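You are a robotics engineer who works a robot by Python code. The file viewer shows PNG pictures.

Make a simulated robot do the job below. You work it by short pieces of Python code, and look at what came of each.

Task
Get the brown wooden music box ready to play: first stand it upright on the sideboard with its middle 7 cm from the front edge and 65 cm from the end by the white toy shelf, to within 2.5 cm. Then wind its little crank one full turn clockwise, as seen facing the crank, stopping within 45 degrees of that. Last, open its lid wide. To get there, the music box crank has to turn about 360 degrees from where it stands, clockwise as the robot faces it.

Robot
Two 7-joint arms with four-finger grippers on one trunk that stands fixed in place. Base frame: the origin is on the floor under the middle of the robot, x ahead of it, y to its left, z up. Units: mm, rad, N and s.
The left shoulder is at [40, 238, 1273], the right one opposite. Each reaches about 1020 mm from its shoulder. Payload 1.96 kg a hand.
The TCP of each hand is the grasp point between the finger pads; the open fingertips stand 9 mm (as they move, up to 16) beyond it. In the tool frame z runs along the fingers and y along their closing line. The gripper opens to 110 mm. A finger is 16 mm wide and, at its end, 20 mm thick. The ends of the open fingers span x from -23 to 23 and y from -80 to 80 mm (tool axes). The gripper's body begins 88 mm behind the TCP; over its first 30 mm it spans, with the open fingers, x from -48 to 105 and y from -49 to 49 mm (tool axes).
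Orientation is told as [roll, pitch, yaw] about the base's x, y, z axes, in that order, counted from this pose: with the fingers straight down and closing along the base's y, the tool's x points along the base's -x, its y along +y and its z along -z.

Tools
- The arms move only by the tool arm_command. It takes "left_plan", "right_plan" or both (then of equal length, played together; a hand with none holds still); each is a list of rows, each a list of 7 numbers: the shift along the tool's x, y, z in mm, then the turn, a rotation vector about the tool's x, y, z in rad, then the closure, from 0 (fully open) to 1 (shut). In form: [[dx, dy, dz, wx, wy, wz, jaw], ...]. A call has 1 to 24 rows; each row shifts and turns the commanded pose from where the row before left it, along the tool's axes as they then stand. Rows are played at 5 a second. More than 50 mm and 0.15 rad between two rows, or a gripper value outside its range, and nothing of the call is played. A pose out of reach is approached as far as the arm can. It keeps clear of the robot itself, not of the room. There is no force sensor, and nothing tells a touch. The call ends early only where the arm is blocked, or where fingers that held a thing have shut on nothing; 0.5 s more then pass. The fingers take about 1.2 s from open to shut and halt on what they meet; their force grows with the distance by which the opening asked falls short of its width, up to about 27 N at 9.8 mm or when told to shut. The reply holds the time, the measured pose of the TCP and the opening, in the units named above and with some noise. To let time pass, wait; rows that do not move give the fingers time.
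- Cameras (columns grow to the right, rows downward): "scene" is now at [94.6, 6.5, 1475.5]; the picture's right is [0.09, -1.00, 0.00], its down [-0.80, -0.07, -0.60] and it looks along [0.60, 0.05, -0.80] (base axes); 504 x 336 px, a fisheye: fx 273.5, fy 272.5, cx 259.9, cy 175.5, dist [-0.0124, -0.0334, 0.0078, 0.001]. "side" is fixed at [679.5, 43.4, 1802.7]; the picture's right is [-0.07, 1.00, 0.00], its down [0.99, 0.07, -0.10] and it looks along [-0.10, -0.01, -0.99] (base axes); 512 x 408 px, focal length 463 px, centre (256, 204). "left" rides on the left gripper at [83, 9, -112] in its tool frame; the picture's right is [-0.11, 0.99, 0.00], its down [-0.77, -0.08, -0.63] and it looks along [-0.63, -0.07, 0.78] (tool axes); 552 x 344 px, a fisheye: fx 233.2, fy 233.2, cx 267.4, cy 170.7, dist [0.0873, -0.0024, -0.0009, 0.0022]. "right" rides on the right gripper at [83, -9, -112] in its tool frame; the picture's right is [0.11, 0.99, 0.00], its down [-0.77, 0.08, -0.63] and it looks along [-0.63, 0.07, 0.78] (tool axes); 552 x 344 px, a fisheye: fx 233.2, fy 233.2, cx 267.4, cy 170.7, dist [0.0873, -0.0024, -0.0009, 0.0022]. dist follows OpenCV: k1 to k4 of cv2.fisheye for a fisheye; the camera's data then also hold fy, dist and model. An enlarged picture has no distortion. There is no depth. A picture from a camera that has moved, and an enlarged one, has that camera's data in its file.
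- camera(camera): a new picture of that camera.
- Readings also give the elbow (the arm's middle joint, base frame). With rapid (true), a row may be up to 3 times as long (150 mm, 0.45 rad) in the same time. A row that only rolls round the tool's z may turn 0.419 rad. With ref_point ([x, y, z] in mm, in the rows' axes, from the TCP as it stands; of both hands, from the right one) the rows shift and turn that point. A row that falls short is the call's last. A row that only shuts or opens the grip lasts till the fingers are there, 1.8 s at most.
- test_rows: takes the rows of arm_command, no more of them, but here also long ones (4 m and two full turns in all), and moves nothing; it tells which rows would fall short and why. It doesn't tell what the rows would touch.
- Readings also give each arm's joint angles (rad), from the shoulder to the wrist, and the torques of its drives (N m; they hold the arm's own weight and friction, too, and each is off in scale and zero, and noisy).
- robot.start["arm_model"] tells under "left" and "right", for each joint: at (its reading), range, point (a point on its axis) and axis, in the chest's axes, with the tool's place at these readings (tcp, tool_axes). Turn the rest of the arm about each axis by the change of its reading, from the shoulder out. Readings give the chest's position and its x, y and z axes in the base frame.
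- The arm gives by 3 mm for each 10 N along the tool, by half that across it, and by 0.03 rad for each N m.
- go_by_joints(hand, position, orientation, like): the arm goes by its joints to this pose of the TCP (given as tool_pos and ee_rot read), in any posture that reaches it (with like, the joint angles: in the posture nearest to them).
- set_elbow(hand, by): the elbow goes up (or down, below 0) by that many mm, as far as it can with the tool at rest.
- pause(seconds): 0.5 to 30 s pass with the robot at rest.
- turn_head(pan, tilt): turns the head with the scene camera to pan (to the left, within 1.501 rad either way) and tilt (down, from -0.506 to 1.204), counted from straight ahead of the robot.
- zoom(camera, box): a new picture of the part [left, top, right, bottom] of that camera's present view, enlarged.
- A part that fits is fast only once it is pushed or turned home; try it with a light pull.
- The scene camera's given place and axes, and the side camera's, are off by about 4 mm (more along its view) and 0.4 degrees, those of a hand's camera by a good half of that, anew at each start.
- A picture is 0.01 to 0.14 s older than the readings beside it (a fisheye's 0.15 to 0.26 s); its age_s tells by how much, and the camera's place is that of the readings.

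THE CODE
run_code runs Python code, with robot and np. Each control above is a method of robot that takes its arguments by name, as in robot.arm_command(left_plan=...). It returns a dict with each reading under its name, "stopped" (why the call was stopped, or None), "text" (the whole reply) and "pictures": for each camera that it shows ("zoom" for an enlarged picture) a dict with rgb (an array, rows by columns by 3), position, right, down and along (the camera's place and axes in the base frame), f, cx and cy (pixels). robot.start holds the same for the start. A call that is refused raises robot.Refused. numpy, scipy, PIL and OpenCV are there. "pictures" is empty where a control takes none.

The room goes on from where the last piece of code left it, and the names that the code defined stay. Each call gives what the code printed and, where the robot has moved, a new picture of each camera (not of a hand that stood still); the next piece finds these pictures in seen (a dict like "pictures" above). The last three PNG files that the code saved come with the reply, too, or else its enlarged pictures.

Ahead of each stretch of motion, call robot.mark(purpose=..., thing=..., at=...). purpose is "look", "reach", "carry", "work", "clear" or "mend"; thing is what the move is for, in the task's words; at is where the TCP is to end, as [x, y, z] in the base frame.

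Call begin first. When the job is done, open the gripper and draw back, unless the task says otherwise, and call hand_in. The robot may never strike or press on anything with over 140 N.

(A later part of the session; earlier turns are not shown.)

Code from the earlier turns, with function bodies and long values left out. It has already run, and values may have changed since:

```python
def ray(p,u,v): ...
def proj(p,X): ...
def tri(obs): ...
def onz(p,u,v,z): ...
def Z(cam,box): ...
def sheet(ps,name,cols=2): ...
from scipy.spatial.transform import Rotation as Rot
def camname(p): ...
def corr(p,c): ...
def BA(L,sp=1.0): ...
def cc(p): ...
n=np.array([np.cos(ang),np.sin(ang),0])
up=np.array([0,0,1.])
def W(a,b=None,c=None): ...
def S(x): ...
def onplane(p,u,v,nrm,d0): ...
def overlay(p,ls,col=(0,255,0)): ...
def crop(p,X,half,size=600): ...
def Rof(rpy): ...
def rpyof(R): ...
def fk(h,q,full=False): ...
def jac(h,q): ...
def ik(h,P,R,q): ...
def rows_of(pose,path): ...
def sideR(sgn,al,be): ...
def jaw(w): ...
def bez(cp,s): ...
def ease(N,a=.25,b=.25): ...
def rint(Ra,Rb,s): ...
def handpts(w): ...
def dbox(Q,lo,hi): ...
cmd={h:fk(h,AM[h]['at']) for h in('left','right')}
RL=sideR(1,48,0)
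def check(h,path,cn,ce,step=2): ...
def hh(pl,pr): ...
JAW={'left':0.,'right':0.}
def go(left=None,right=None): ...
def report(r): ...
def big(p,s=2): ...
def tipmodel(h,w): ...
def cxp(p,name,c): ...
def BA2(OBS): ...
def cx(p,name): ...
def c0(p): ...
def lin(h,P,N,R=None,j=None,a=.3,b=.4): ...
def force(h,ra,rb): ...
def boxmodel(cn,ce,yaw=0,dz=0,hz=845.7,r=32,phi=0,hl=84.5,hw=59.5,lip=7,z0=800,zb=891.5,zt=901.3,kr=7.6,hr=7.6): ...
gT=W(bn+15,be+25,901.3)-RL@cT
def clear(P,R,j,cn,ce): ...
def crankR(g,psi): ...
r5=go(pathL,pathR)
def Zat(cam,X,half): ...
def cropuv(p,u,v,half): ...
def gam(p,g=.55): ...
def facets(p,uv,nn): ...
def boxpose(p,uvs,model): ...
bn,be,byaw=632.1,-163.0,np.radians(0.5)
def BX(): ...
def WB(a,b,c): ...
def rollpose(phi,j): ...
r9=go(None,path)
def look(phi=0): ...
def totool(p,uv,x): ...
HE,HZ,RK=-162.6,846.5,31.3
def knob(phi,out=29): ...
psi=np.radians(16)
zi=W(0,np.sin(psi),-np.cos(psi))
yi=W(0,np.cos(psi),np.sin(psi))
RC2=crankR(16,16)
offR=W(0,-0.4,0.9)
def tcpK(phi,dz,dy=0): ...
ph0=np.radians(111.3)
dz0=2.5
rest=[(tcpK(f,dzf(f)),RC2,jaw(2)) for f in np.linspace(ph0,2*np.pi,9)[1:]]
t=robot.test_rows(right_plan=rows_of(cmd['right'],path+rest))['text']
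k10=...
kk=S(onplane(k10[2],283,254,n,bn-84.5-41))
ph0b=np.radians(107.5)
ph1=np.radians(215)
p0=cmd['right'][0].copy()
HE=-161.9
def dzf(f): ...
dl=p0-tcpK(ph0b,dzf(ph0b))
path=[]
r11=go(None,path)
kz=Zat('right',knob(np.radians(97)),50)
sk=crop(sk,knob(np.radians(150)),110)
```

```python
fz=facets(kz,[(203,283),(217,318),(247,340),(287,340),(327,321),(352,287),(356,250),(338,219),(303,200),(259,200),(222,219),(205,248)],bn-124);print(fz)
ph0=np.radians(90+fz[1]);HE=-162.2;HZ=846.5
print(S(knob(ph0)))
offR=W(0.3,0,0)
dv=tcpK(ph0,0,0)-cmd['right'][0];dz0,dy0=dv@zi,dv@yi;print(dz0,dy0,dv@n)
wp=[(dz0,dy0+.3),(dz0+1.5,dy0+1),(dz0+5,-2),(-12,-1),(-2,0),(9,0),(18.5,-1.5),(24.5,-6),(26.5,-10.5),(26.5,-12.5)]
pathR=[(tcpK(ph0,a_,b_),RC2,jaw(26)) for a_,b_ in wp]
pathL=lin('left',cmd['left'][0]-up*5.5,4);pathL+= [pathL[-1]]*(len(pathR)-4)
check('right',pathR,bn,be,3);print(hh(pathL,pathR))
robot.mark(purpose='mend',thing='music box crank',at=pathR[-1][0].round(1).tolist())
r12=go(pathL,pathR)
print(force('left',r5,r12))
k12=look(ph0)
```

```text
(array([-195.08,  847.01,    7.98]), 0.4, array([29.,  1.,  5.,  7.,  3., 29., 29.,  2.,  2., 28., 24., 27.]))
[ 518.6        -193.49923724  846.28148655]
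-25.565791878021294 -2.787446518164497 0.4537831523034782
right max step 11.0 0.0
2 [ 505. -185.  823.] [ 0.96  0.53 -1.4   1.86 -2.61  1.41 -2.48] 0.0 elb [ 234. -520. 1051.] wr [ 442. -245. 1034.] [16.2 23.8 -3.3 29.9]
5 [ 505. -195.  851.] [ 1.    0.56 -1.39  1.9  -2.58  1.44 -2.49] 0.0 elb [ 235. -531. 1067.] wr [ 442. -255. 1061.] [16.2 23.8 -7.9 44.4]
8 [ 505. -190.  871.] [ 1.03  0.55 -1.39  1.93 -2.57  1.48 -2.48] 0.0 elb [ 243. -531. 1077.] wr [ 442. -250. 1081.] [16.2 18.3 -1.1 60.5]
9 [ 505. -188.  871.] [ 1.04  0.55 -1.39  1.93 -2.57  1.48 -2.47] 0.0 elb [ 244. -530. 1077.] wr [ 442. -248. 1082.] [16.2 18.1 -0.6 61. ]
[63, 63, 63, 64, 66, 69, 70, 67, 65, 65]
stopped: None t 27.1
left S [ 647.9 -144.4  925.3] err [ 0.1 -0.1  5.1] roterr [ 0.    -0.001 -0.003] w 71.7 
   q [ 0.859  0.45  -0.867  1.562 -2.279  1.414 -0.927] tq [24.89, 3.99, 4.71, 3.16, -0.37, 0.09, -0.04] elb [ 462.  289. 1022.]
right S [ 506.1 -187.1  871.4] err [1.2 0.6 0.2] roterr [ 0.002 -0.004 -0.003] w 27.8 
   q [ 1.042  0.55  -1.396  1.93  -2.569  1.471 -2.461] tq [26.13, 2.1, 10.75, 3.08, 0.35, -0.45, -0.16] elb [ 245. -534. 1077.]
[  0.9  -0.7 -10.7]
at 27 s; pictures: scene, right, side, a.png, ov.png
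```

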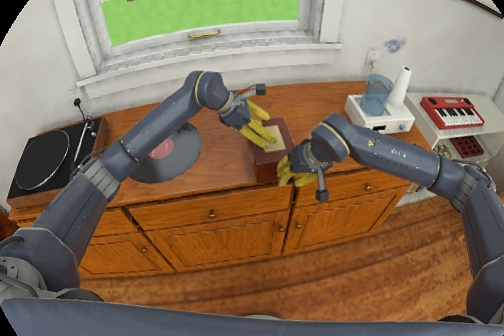

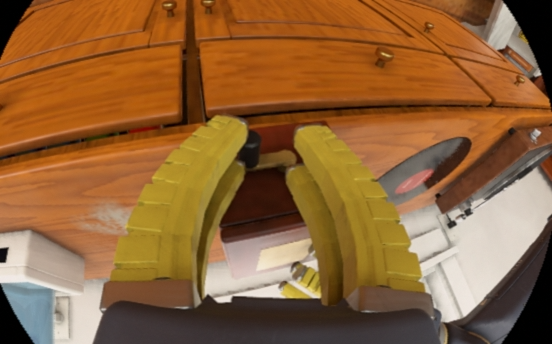

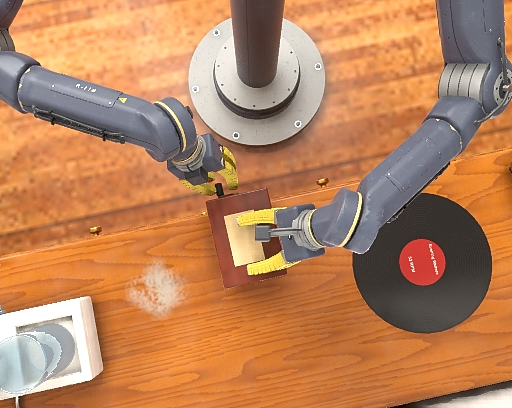

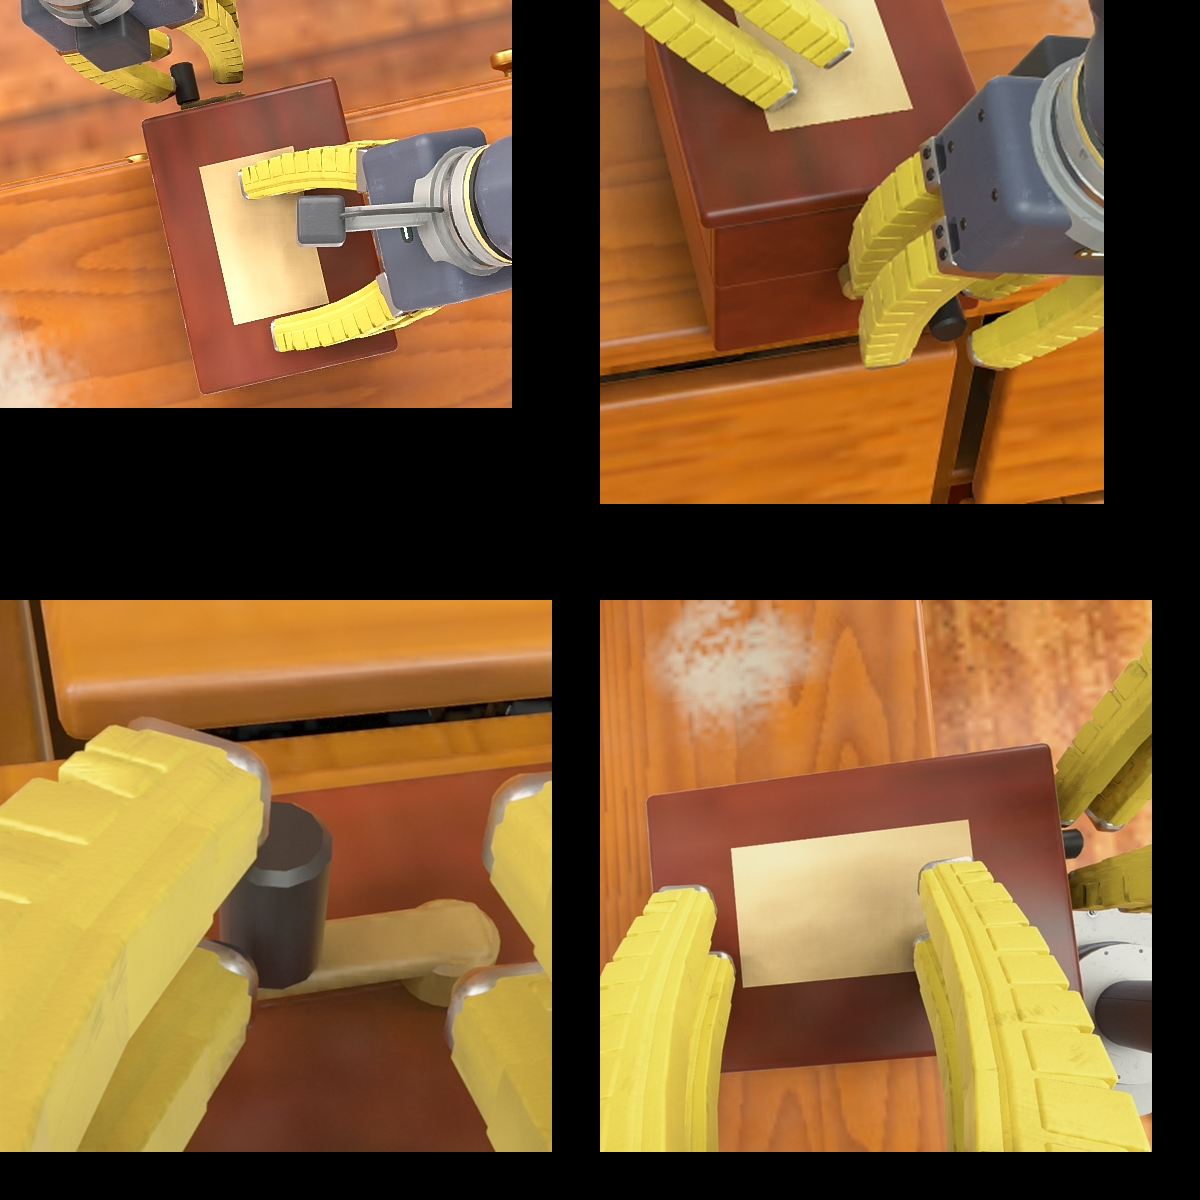

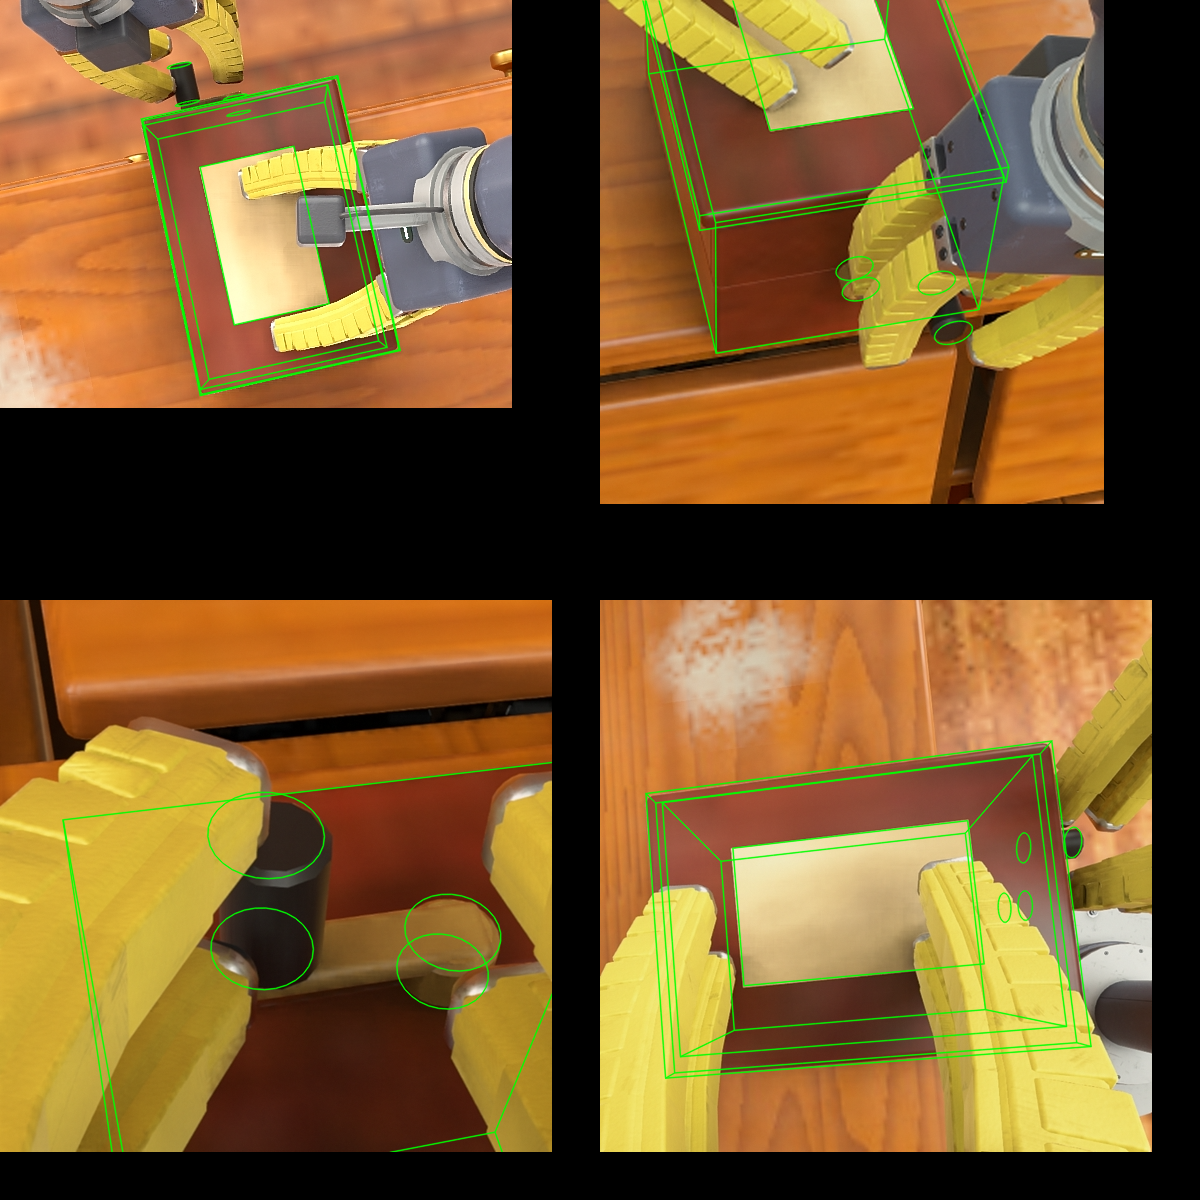

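```python
HE,HZ=-163.0,846.4;offR=W(-0.3,-0.6,-0.2)
def inhand(f):
    rho=np.degrees(f)-106
    rp=np.radians(np.interp(rho,[-16,5,25,70,92],[12,14,25,70,108]))
    sl=np.interp(rho,[92,134],[0,16])
    zc=np.interp(rho,[20,92],[10.5,8])
    return zc+13*np.cos(rp)-sl*np.cos(np.radians(18)),-18.4+13*np.sin(rp)-sl*np.sin(np.radians(18))
ph1=np.radians(160)
path=[(tcpK(ph0,25,-15),RC2,jaw(26))]+[(tcpK(f,*inhand(f)),RC2,jaw(26)) for f in ph0+(ph1-ph0)*ease(7,.25,.15)]
check('right',path,bn,be,4)
robot.mark(purpose='work',thing='music box crank',at=path[-1][0].round(1).tolist())
r13=go(None,path)
print(force('right',r12,r13),force('left',r5,r13))
k13=look(ph1)
```

```text
right max step 7.7 0.0
3 [ 504. -183.  854.] [ 1.02  0.54 -1.41  1.91 -2.59  1.45 -2.46] 0.0 elb [ 243. -525. 1069.] wr [ 442. -243. 1065.] [16.8 23.5 -5.5 47.1]
7 [ 504. -170.  831.] [ 0.98  0.51 -1.42  1.88 -2.62  1.43 -2.45] 0.0 elb [ 244. -513. 1055.] wr [ 442. -231. 1042.] [16.8 29.8 -7.5 32.9]
stopped: None t 29.1
left S [ 647.9 -144.4  925.3] err [ 0.1 -0.1  5.1] roterr [ 0.    -0.001 -0.003] w 71.7 
   q [ 0.859  0.45  -0.867  1.562 -2.279  1.414 -0.927] tq [25.16, 4.07, 4.36, 3.3, -0.29, 0.15, -0.06] elb [ 462.  289. 1022.]
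right S [ 504.9 -170.1  830.8] err [ 0.6  0.1 -0.5] roterr [ 0.004 -0.002 -0.005] w 27.8 
   q [ 0.977  0.506 -1.414  1.878 -2.627  1.429 -2.447] tq [26.19, 1.44, 9.46, 4.04, 0.28, -0.7, -0.02] elb [ 242. -516. 1051.]
[-1.4  0.9  0.4] [  0.5  -0.4 -10.4]
at 29 s; pictures: scene, right, side, a.png, ov.png
```

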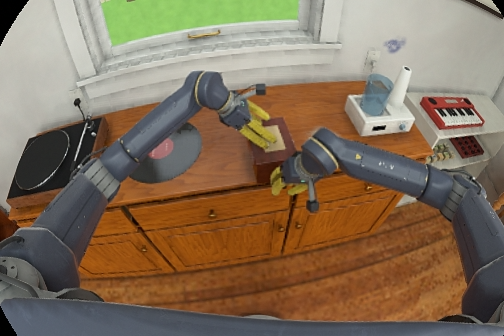

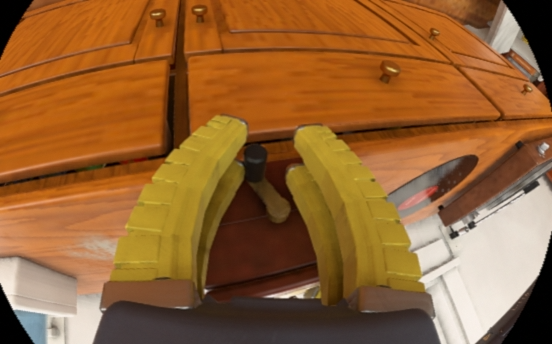

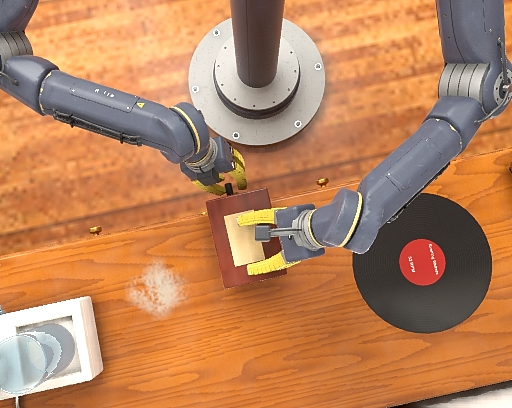

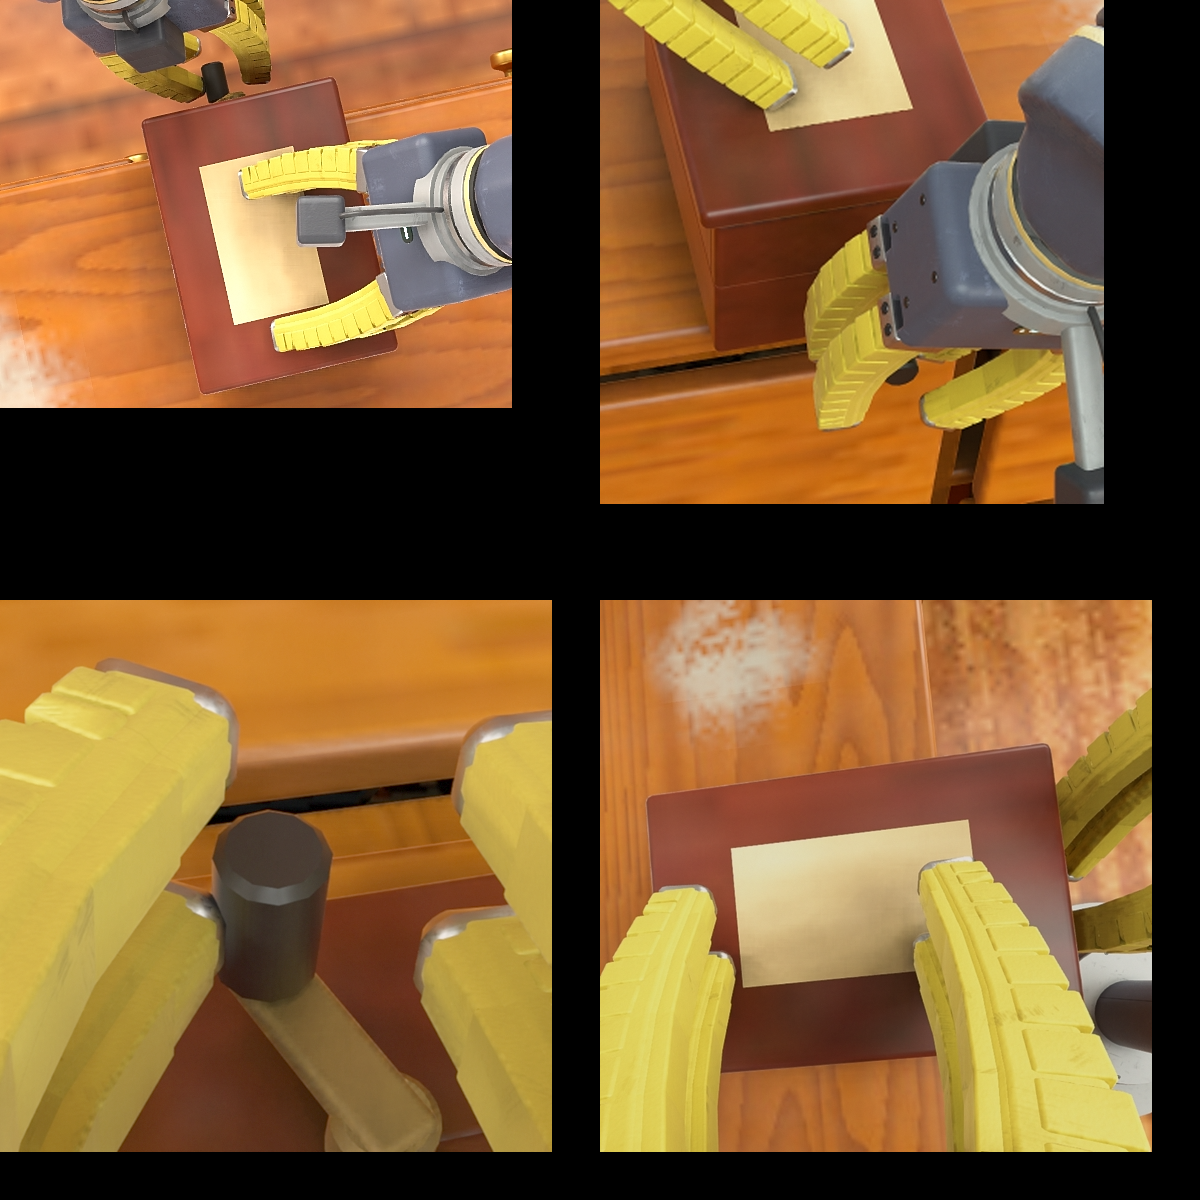

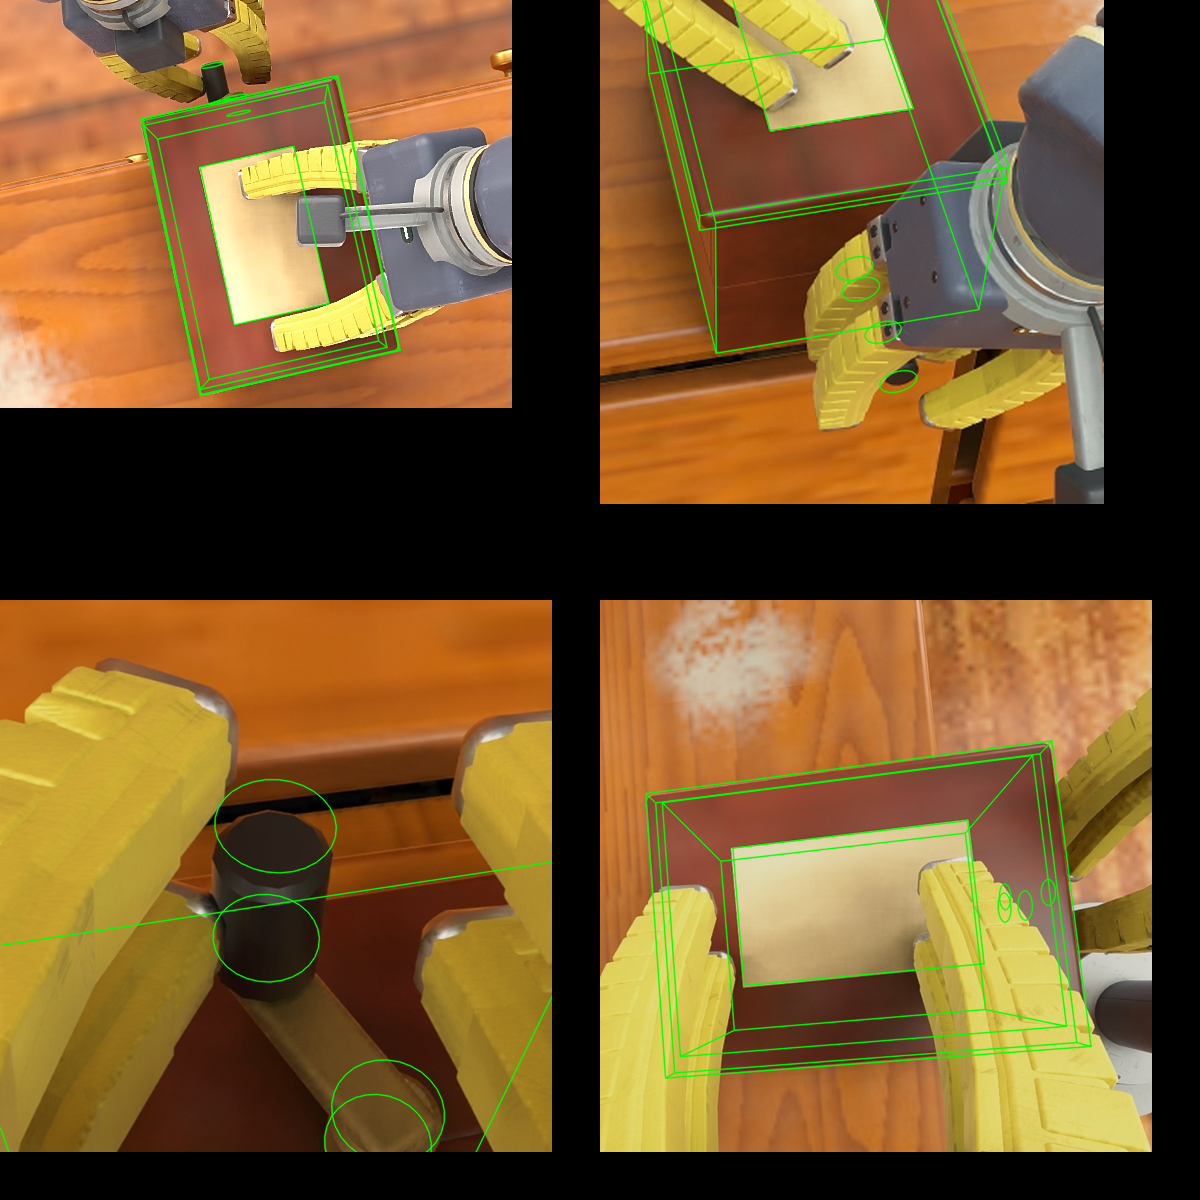

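```python
ph2=np.radians(238)
path=[(tcpK(f,*inhand(f)),RC2,jaw(26)) for f in ph1+(ph2-ph1)*ease(8,.15,.2)]
path[-1]=(path[-1][0],RC2,jaw(6));path.append(path[-1])
check('right',path,bn,be,3)
robot.mark(purpose='work',thing='music box crank',at=path[-1][0].round(1).tolist())
r14=go(None,path)
print(force('right',r12,r14),force('left',r5,r14))
k14=look(np.radians(252))
```

```text
right max step 8.8 0.0
2 [ 504. -155.  820.] [ 0.97  0.47 -1.43  1.86 -2.65  1.43 -2.43] 0.0 elb [ 248. -501. 1045.] wr [ 442. -215. 1031.] [16.8 19.5 -2.4 30.1]
5 [ 504. -131.  817.] [ 0.96  0.43 -1.44  1.85 -2.68  1.45 -2.4 ] 0.0 elb [ 259. -484. 1038.] wr [ 442. -191. 1027.] [16.8 18.3 -5.  30. ]
8 [ 504. -123.  818.] [ 0.96  0.41 -1.44  1.85 -2.69  1.46 -2.39] 0.0 elb [ 263. -478. 1038.] wr [ 442. -183. 1029.] [16.7 18.3 -5.2 30.1]
stopped: None t 31.0
left S [ 647.9 -144.3  925.3] err [ 0.1 -0.   5.1] roterr [ 0.    -0.001 -0.003] w 71.7 
   q [ 0.859  0.45  -0.867  1.562 -2.279  1.414 -0.927] tq [24.86, 3.75, 4.56, 3.14, -0.32, 0.11, -0.08] elb [ 462.  289. 1022.]
right S [ 505.6 -122.1  818. ] err [ 1.3  0.6 -0.5] roterr [ 0.004 -0.002 -0.005] w 7.2 
   q [ 0.969  0.414 -1.449  1.848 -2.69   1.445 -2.379] tq [25.54, -1.48, 9.67, 4.62, 0.36, -0.74, -0.13] elb [ 262. -477. 1038.]
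[-0.   5.2 -0.9] [  0.9  -1.1 -10.9]
at 31 s; pictures: scene, right, side, a.png, ov.png
```

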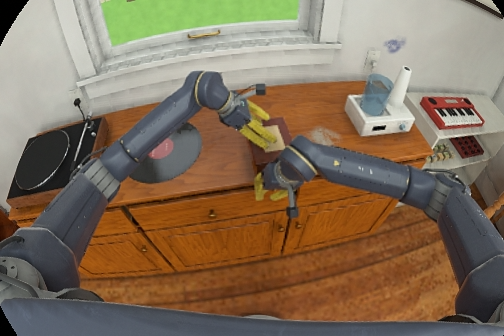

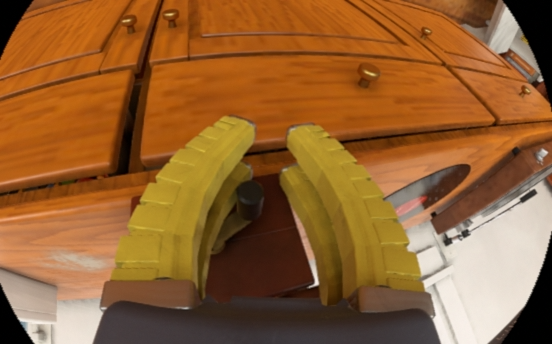

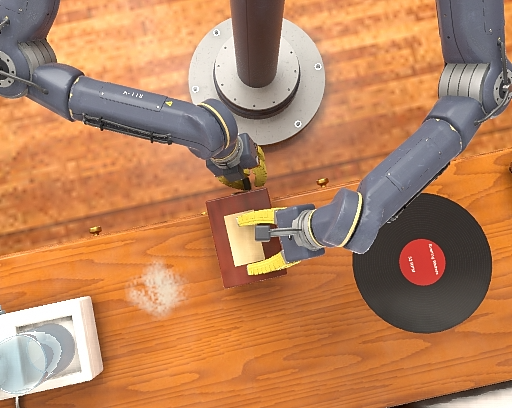

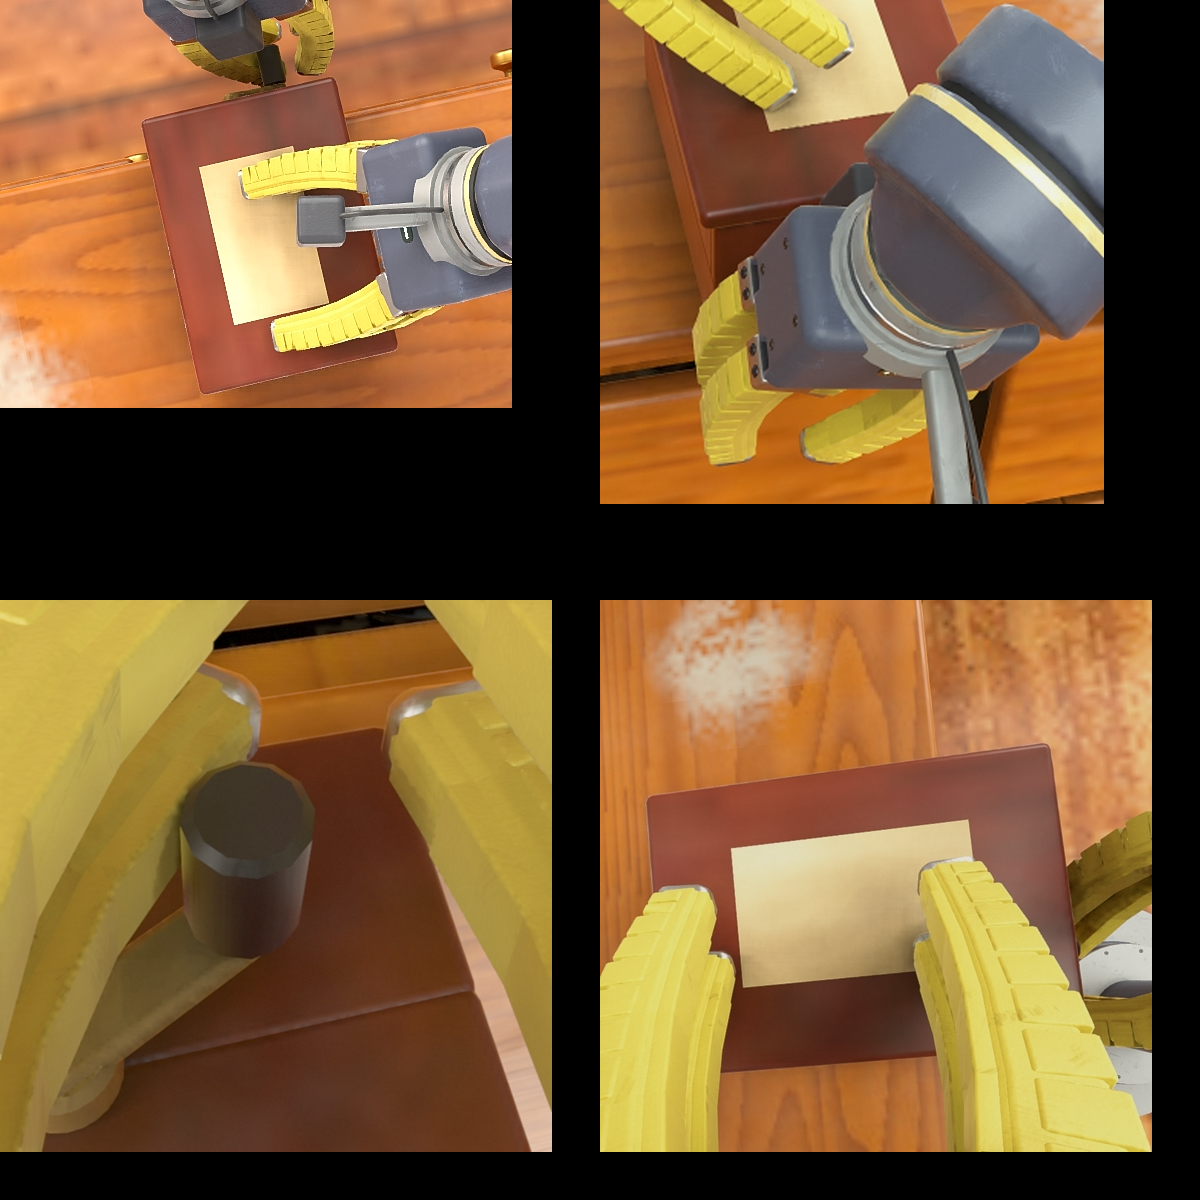

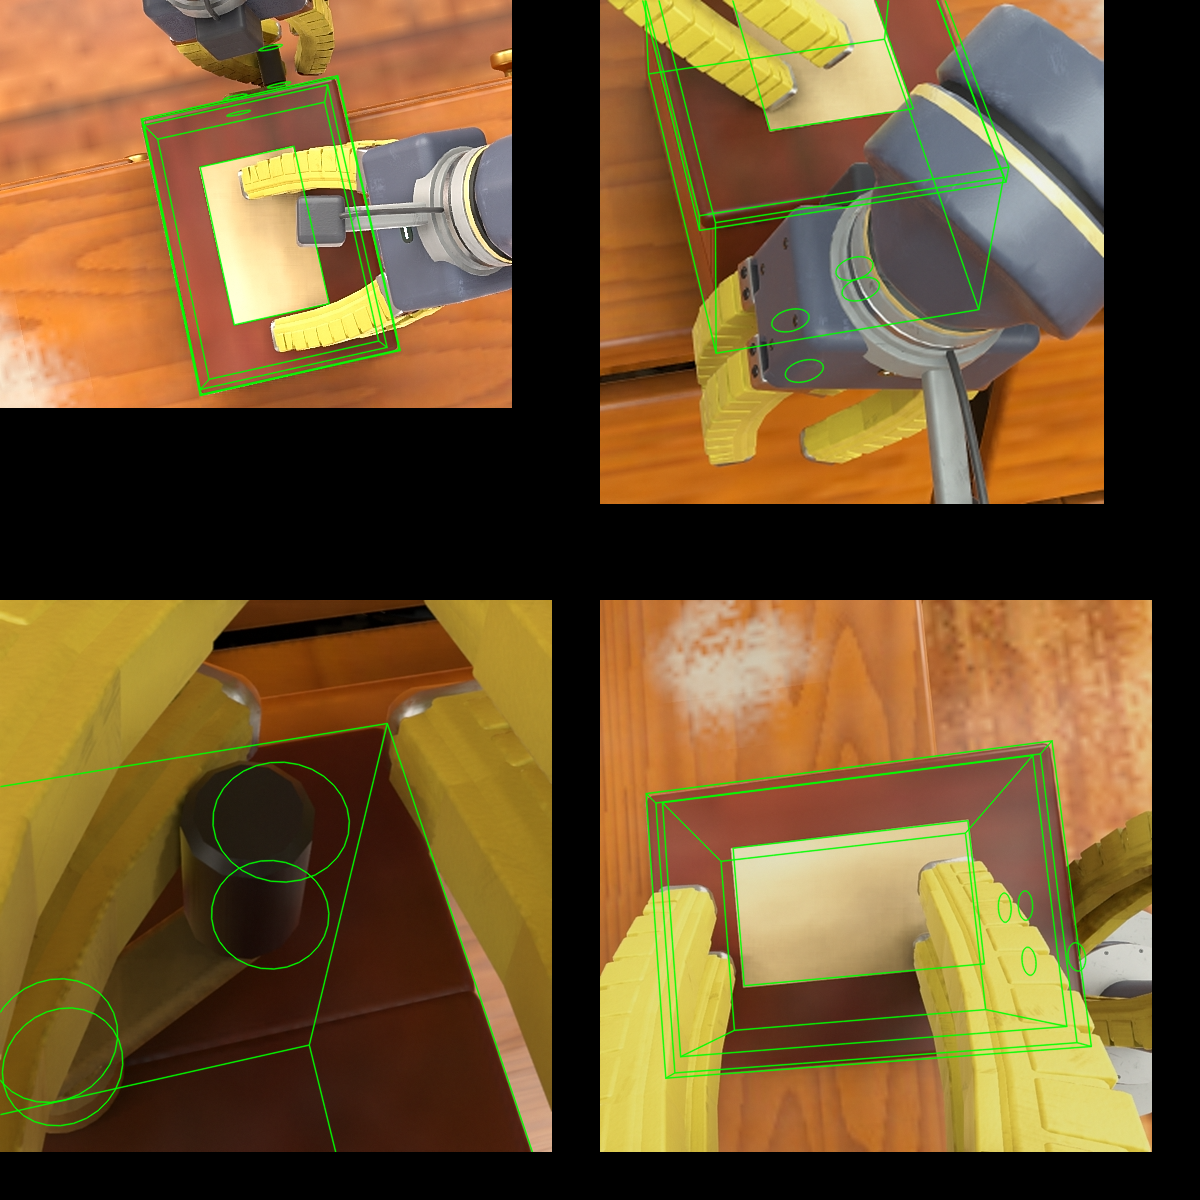

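```python
ph2=np.radians(257);ph3=np.radians(364)
dv=tcpK(ph2,0,0)-cmd['right'][0];dz0,dy0=dv@zi,dv@yi;print(dz0,dy0)
path=[]
for f in ph2+(ph3-ph2)*ease(11,.2,.25):
    u=min(1,(f-ph2)/np.radians(45))
    path.append((tcpK(f,dz0+(-11-dz0)*u,dy0*(1-u)),RC2,jaw(6)))
check('right',path,bn,be,4);print(hh([(cmd['left'][0],RL,JAW['left'])]*11,path))
robot.mark(purpose='work',thing='music box crank',at=path[-1][0].round(1).tolist())
r15=go(None,path)
print(force('right',r12,r15),force('left',r5,r15))
k15=look(0)
```

```text
-18.59540262272308 -4.3132868242075295
right max step 9.0 0.0
3 [ 504. -130.  843.] [ 1.01  0.43 -1.44  1.89 -2.66  1.48 -2.39] 0.0 elb [ 268. -488. 1055.] wr [ 442. -190. 1053.] [16.7 27.  -8.  40.9]
7 [ 504. -151.  862.] [ 1.03  0.48 -1.42  1.92 -2.62  1.49 -2.41] 0.0 elb [ 262. -506. 1068.] wr [ 442. -211. 1072.] [16.7 22.  -6.7 55.4]
10 [ 504. -162.  863.] [ 1.03  0.5  -1.42  1.92 -2.61  1.49 -2.42] 0.0 elb [ 257. -513. 1071.] wr [ 442. -222. 1073.] [16.7 21.7 -7.3 56.4]
[64, 64, 65, 65, 65, 66, 68, 67, 66, 66, 66]
stopped: None t 33.5
left S [ 647.9 -144.3  925.3] err [ 0.1 -0.   5.1] roterr [ 0.    -0.001 -0.003] w 71.7 
   q [ 0.859  0.45  -0.867  1.562 -2.279  1.414 -0.927] tq [24.91, 4.31, 4.57, 3.38, -0.17, 0.19, -0.12] elb [ 462.  289. 1022.]
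right S [ 503.5 -163.   863.8] err [-0.9 -1.3  0.9] roterr [ 0.004 -0.002 -0.003] w 7.2 
   q [ 1.03   0.499 -1.412  1.925 -2.613  1.485 -2.423] tq [26.33, 1.83, 11.6, 4.45, 0.21, -0.65, -0.17] elb [ 256. -513. 1070.]
[-2.   0.1  2.8] [  0.    0.4 -10.1]
at 34 s; pictures: scene, right, side, a.png, ov.png
```

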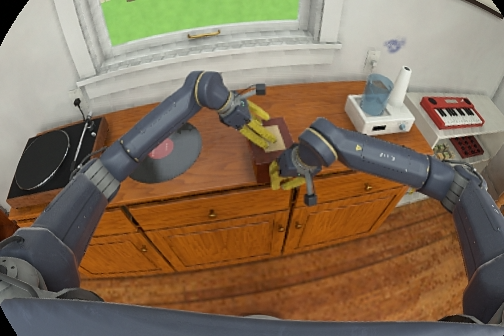

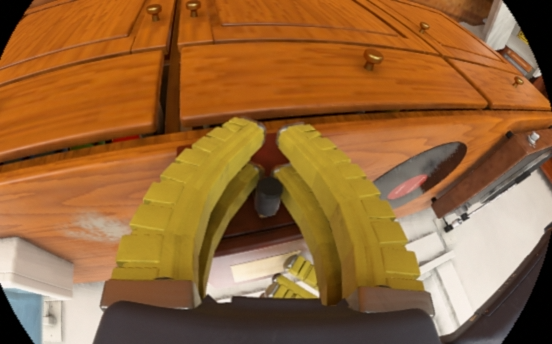

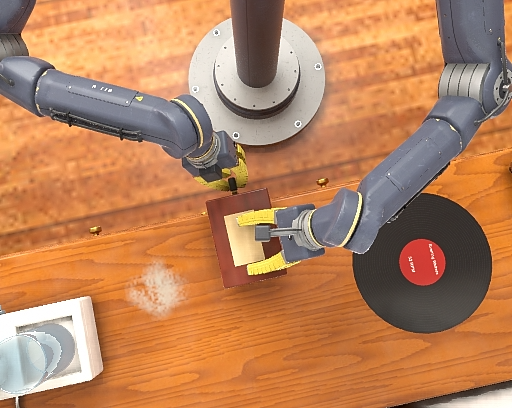

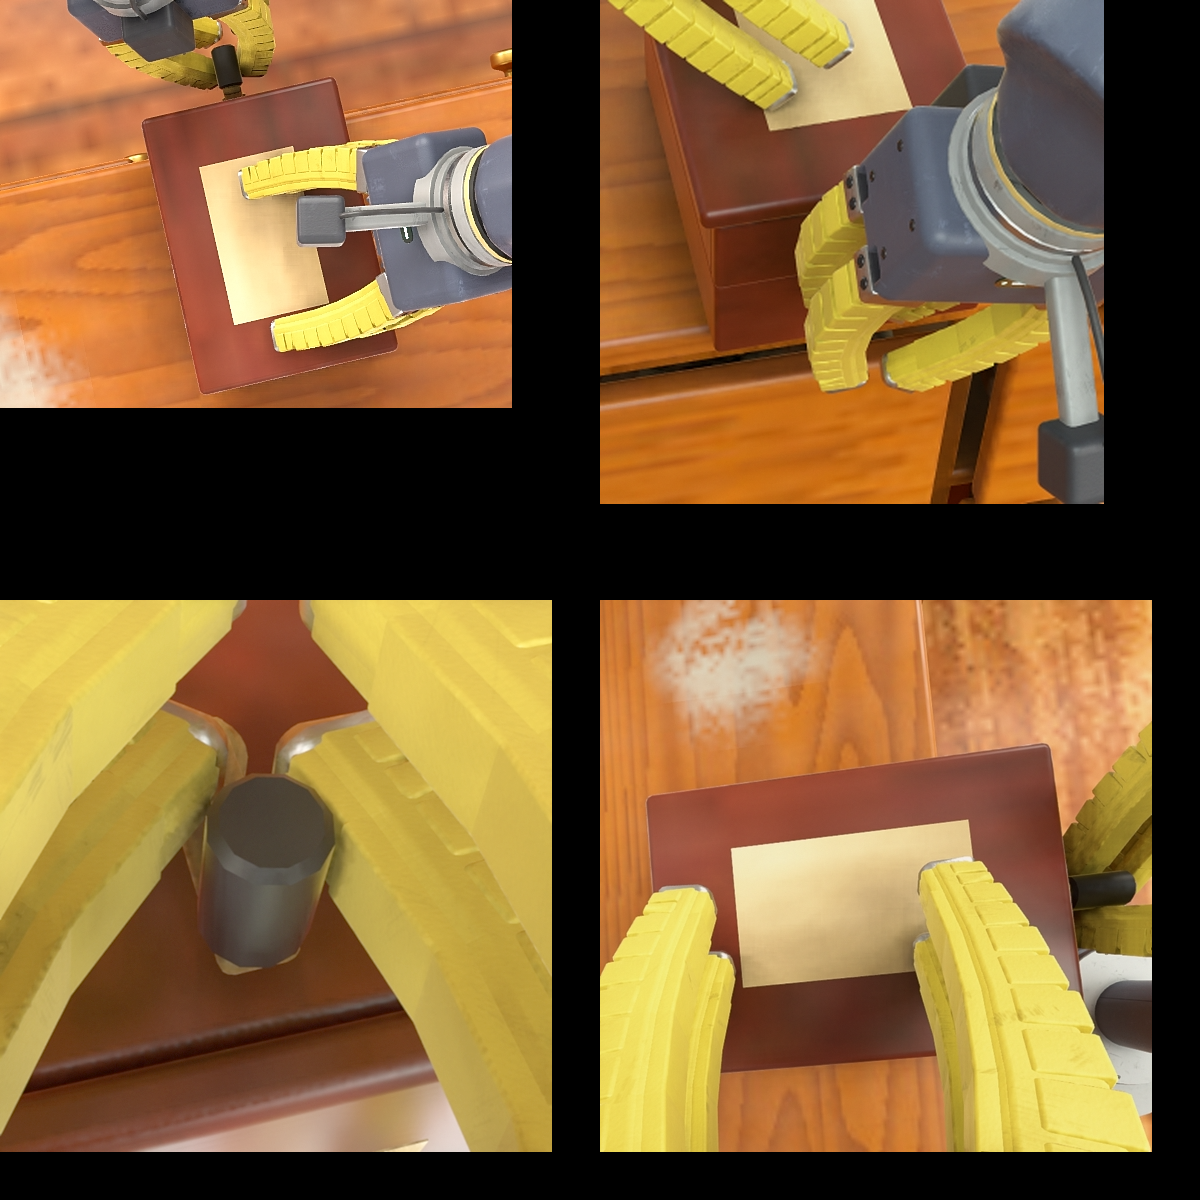

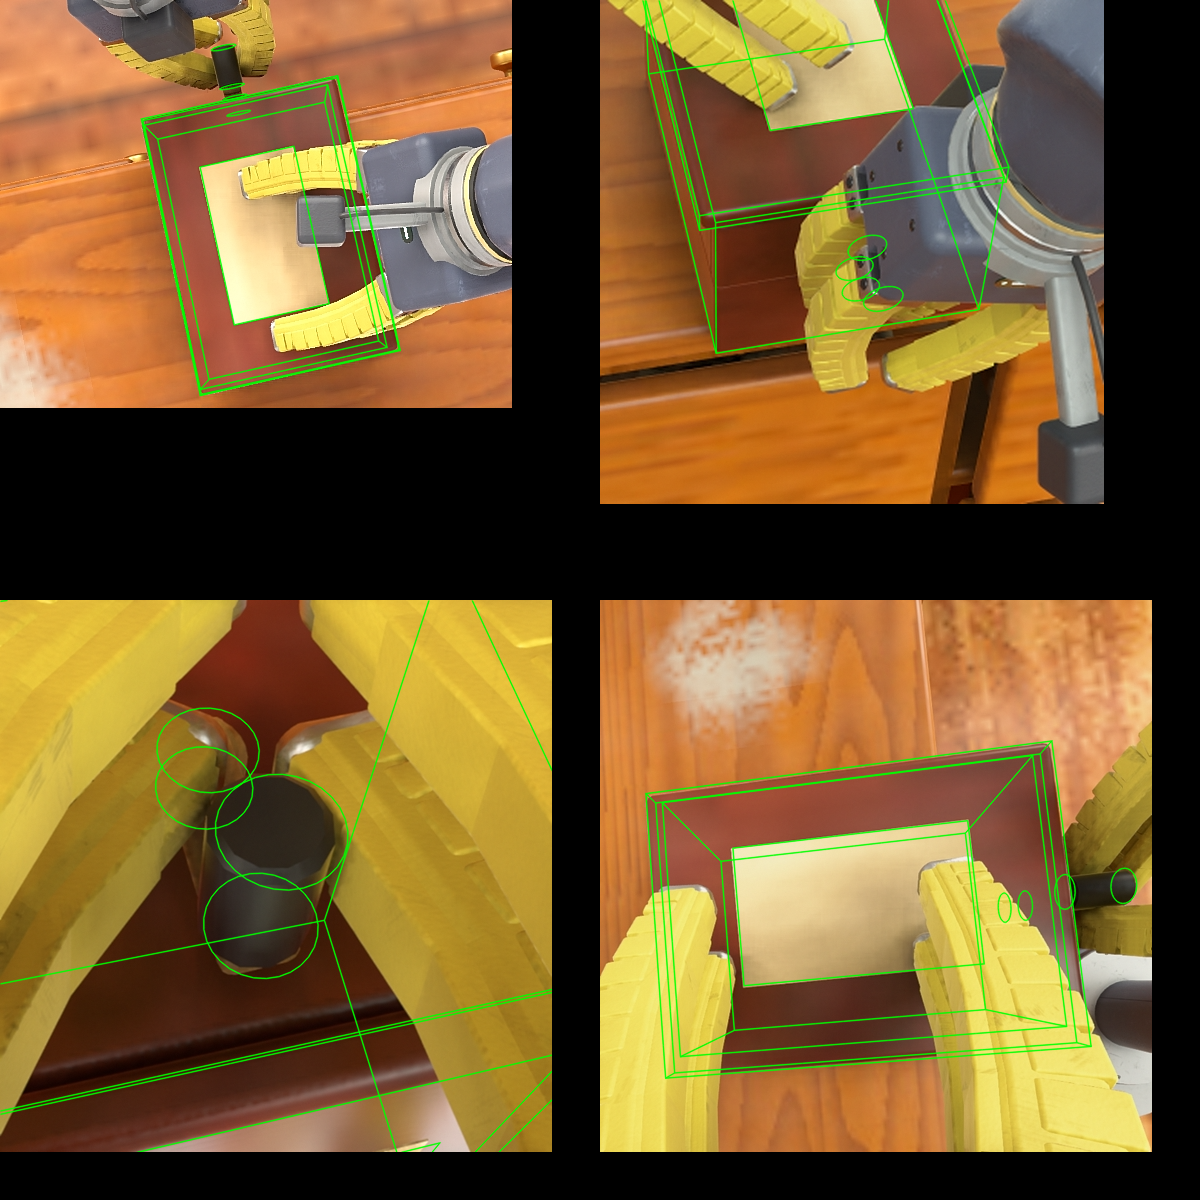

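```python
RL2=Rot.from_euler('z',byaw).as_matrix()@sideR(1,30,0)
cU=np.array([22,0,12.])
def tipL(b_,z_): return WB(0,b_,z_)-RL2@cU
uL=tipL(59.5+3,878)
N=15;ss=ease(N-1,.2,.3)
b=cmd['left'][0]+up*9
pathL=[(b,RL,JAW['left'])]+[(bez([b,b+W(-5,50,22),uL+W(0,36,62),uL+W(0,30,-12),uL],s),rint(RL,RL2,s),JAW['left']) for s in ss]
a=cmd['right'][0];eR=W(410,-260,935)
pathR=[(a,RC2,jaw(30)),(a-n*1,RC2,jaw(40))]+[(bez([a-n*1,a+W(-62,0,4),eR],s),RC2,jaw(min(110,45+100*s))) for s in ease(N-2,.35,.3)]
check('left',pathL,bn,be,1);check('right',pathR,bn,be,2);print(hh(pathL,pathR))
def lidtip(th):
    r=np.interp(np.degrees(th),[0,5,40],[119.8,119.8,106])
    return tipL(-59.5+r*np.cos(th),891.5+r*np.sin(th))
arc=[(lidtip(t),RL2,JAW['left']) for t in np.radians([0,10,20,30,45,60,90,110])]
check('left',pathL[-1:]+arc,bn,be,1)
print(robot.test_rows(left_plan=rows_of(cmd['left'],pathL+arc),right_plan=rows_of(cmd['right'],pathR+pathR[-1:]*8))['text'])
```

```text
left max step 17.2 0.03
0 [ 648. -144.  929.] [ 0.86  0.45 -0.87  1.57 -2.28  1.42 -0.92] 0.0 elb [ 465.  291. 1024.] wr [ 648.    8. 1098.] [ 12.5   2.7  49.1 104. ]
1 [ 647. -141.  931.] [ 0.86  0.46 -0.86  1.58 -2.28  1.42 -0.92] 0.0 elb [ 464.  295. 1024.] wr [ 647.   12. 1099.] [ 13.9   4.1  50.7 105.4]
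2 [ 646. -131.  934.] [ 0.84  0.48 -0.84  1.6  -2.26  1.41 -0.93] 0.0 elb [ 460.  305. 1022.] wr [ 646.   25. 1100.] [ 17.    7.2  56.  108.5]
3 [ 644. -114.  936.] [ 0.82  0.52 -0.81  1.63 -2.23  1.4  -0.94] 0.0 elb [ 453.  322. 1018.] wr [ 644.   46. 1098.] [ 19.1   9.3  63.5 110.6]
4 [641. -97. 934.] [ 0.78  0.55 -0.78  1.65 -2.19  1.38 -0.97] 0.0 elb [ 443.  339. 1012.] wr [ 641.   68. 1091.] [ 20.9   8.9  71.1 108.5]
5 [639. -83. 928.] [ 0.74  0.58 -0.75  1.67 -2.16  1.35 -1.  ] 0.0 elb [ 432.  353. 1005.] wr [ 638.   87. 1080.] [ 27.2  15.2  76.1 102.1]
6 [637. -72. 918.] [ 0.69  0.59 -0.72  1.67 -2.12  1.31 -1.03] 0.0 elb [421. 364. 997.] wr [ 636.  103. 1065.] [29.3 17.3 77.8 92.3]
7 [635. -64. 906.] [ 0.65  0.6  -0.7   1.66 -2.08  1.28 -1.08] 0.0 elb [409. 370. 989.] wr [ 634.  115. 1048.] [27.7 16.9 78.4 80.1]
8 [633. -59. 893.] [ 0.61  0.6  -0.68  1.64 -2.05  1.25 -1.12] 0.0 elb [399. 373. 980.] wr [ 632.  123. 1029.] [22.9 12.6 77.9 66.8]
9 [632. -59. 880.] [ 0.58  0.59 -0.66  1.62 -2.02  1.22 -1.16] 0.0 elb [391. 372. 971.] wr [ 631.  127. 1011.] [19.9 13.  76.3 54. ]
10 [632. -63. 870.] [ 0.56  0.57 -0.65  1.59 -1.99  1.19 -1.21] 0.0 elb [384. 368. 963.] wr [630. 128. 995.] [16.7 13.8 72.8 43.6]
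11 [631. -69. 865.] [ 0.55  0.55 -0.64  1.57 -1.97  1.17 -1.23] 0.0 elb [381. 362. 957.] wr [630. 125. 985.] [11.2 14.6 67.6 38.4]
12 [631. -74. 864.] [ 0.54  0.54 -0.63  1.56 -1.96  1.16 -1.25] 0.0 elb [379. 357. 953.] wr [630. 122. 980.] [ 5.9 12.6 62.8 37.3]
13 [631. -78. 864.] [ 0.54  0.53 -0.63  1.56 -1.95  1.16 -1.25] 0.0 elb [379. 354. 952.] wr [630. 119. 979.] [ 2.3 10.  59.4 38. ]
14 [631. -79. 865.] [ 0.54  0.53 -0.63  1.56 -1.95  1.16 -1.25] 0.0 elb [379. 353. 951.] wr [630. 118. 979.] [ 1.   8.9 58.3 38.4]
right max step 21.6 0.0
1 [ 503. -162.  863.] [ 1.03  0.5  -1.41  1.92 -2.61  1.49 -2.43] 0.0 elb [ 256. -513. 1070.] wr [ 441. -222. 1073.] [18.  21.5  7.3 53.5]
3 [ 497. -162.  863.] [ 1.03  0.51 -1.42  1.94 -2.62  1.49 -2.42] 0.0 elb [ 253. -516. 1070.] wr [ 435. -222. 1074.] [24.1 26.8 11.1 57. ]
5 [ 480. -166.  867.] [ 1.02  0.53 -1.42  2.   -2.64  1.51 -2.39] 0.0 elb [ 245. -525. 1071.] wr [ 417. -226. 1078.] [41.6 41.6 17.1 71.1]
7 [ 457. -179.  878.] [ 1.03  0.59 -1.42  2.09 -2.64  1.53 -2.37] 0.0 elb [ 230. -543. 1077.] wr [ 394. -240. 1088.] [65.7 62.7 33.5 96. ]
9 [ 436. -204.  895.] [ 1.04  0.67 -1.4   2.17 -2.62  1.54 -2.38] 0.0 elb [ 209. -567. 1091.] wr [ 373. -264. 1106.] [ 89.   84.5  53.2 123. ]
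11 [ 419. -236.  918.] [ 1.06  0.76 -1.38  2.23 -2.56  1.54 -2.41] 0.0 elb [ 183. -594. 1110.] wr [ 356. -296. 1129.] [111.8 105.7  79.  150.2]
13 [ 411. -257.  933.] [ 1.07  0.82 -1.35  2.26 -2.51  1.54 -2.44] 0.0 elb [ 166. -610. 1124.] wr [ 348. -318. 1143.] [125.2 118.4  98.3 165.9]
14 [ 410. -260.  935.] [ 1.08  0.83 -1.35  2.26 -2.5   1.54 -2.44] 0.0 elb [ 164. -612. 1126.] wr [ 347. -320. 1145.] [126.9 120.  100.6 167.9]
[68, 68, 68, 71, 79, 86, 93, 101, 110, 124, 141, 158, 169, 175, 178]
left max step 87.0 0.314
0 [631. -79. 865.] [ 0.55  0.54 -0.64  1.56 -1.94  1.14 -1.25] 0.0 elb [380. 355. 954.] wr [630. 118. 979.] [ 1.   8.9 58.3 38.4]
1 [631. -81. 878.] [ 0.56  0.54 -0.64  1.58 -1.95  1.15 -1.21] 0.0 elb [385. 356. 958.] wr [630. 116. 992.] [ 0.3 -1.7 56.6 51.9]
2 [631. -85. 899.] [ 0.58  0.55 -0.65  1.62 -1.97  1.17 -1.16] 0.0 elb [391. 357. 964.] wr [ 630.  112. 1013.] [ 7.5 -2.9 59.1 72.4]
3 [631. -94. 917.] [ 0.61  0.54 -0.65  1.64 -1.99  1.18 -1.12] 0.0 elb [399. 352. 969.] wr [ 630.  103. 1031.] [ 9.   2.3 60.5 90.9]
4 [ 632. -106.  933.] [ 0.64  0.53 -0.66  1.66 -2.02  1.19 -1.07] 0.0 elb [407. 344. 974.] wr [ 630.   91. 1047.] [ 15.4   5.6  58.7 106.9]
5 [ 632. -126.  953.] [ 0.68  0.5  -0.68  1.67 -2.05  1.21 -1.01] 0.0 elb [419. 329. 980.] wr [ 630.   71. 1067.] [ 35.4  25.6  56.  126.9]
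6 [ 632. -148.  970.] [ 0.72  0.47 -0.69  1.66 -2.09  1.22 -0.96] 0.0 elb [430. 312. 985.] wr [ 630.   49. 1084.] [ 52.2  42.4  63.5 143.7]
7 [ 632. -201.  984.] [ 0.78  0.38 -0.73  1.61 -2.15  1.22 -0.9 ] 0.0 elb [445. 266. 992.] wr [ 631.   -4. 1098.] [ 66.4  56.6  82.4 157.9]
8 [ 633. -237.  978.] [ 0.8   0.31 -0.76  1.54 -2.18  1.19 -0.9 ] 0.0 elb [447. 234. 991.] wr [ 631.  -40. 1092.] [ 61.7  52.2  94.7 151.6]
every row is in reach
at 34 s; pictures: scene, side
```

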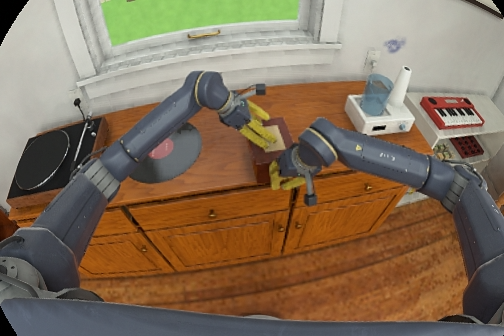

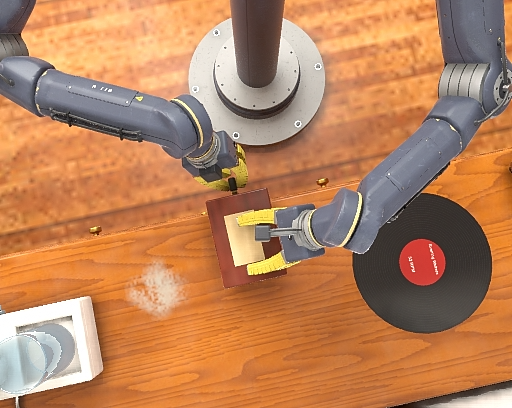

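```python
robot.mark(purpose='reach',thing='music box lid',at=uL.round(1).tolist())
r16=go(pathL,pathR)
ls=boxmodel(bn,be,yaw=byaw,kr=8,hr=8,r=31.3,hz=846.3)
Xl=WB(-50,62,880)
k16=[Zat('side',WB(0,55,880),45),Zat('scene',Xl,28),Zat('right',WB(-70,20,870),50),Zat('left',WB(0,60,885),110)]
sheet(k16,'a.png');sheet([overlay(p,ls) for p in k16],'ov.png')
```

```text
stopped: None t 37.0
left S [631.8 -78.4 863.7] err [ 0.4  0.7 -1.2] roterr [-0.003 -0.    -0.005] w 70.9 
   q [ 0.541  0.529 -0.632  1.553 -1.944  1.155 -1.26 ] tq [25.77, 6.47, 7.11, 7.69, 1.05, -0.35, 0.0] elb [381. 354. 950.]
right S [ 410.6 -259.8  933.6] err [ 0.6  0.2 -1.4] roterr [ 0.005 -0.004 -0.005] w 109.9 
   q [ 1.059  0.827 -1.337  2.264 -2.51   1.536 -2.442] tq [22.14, 5.38, 10.22, 2.27, 0.37, -0.61, -0.13] elb [ 162. -612. 1121.]
at 37 s; pictures: scene, right, left, side, a.png, ov.png
```

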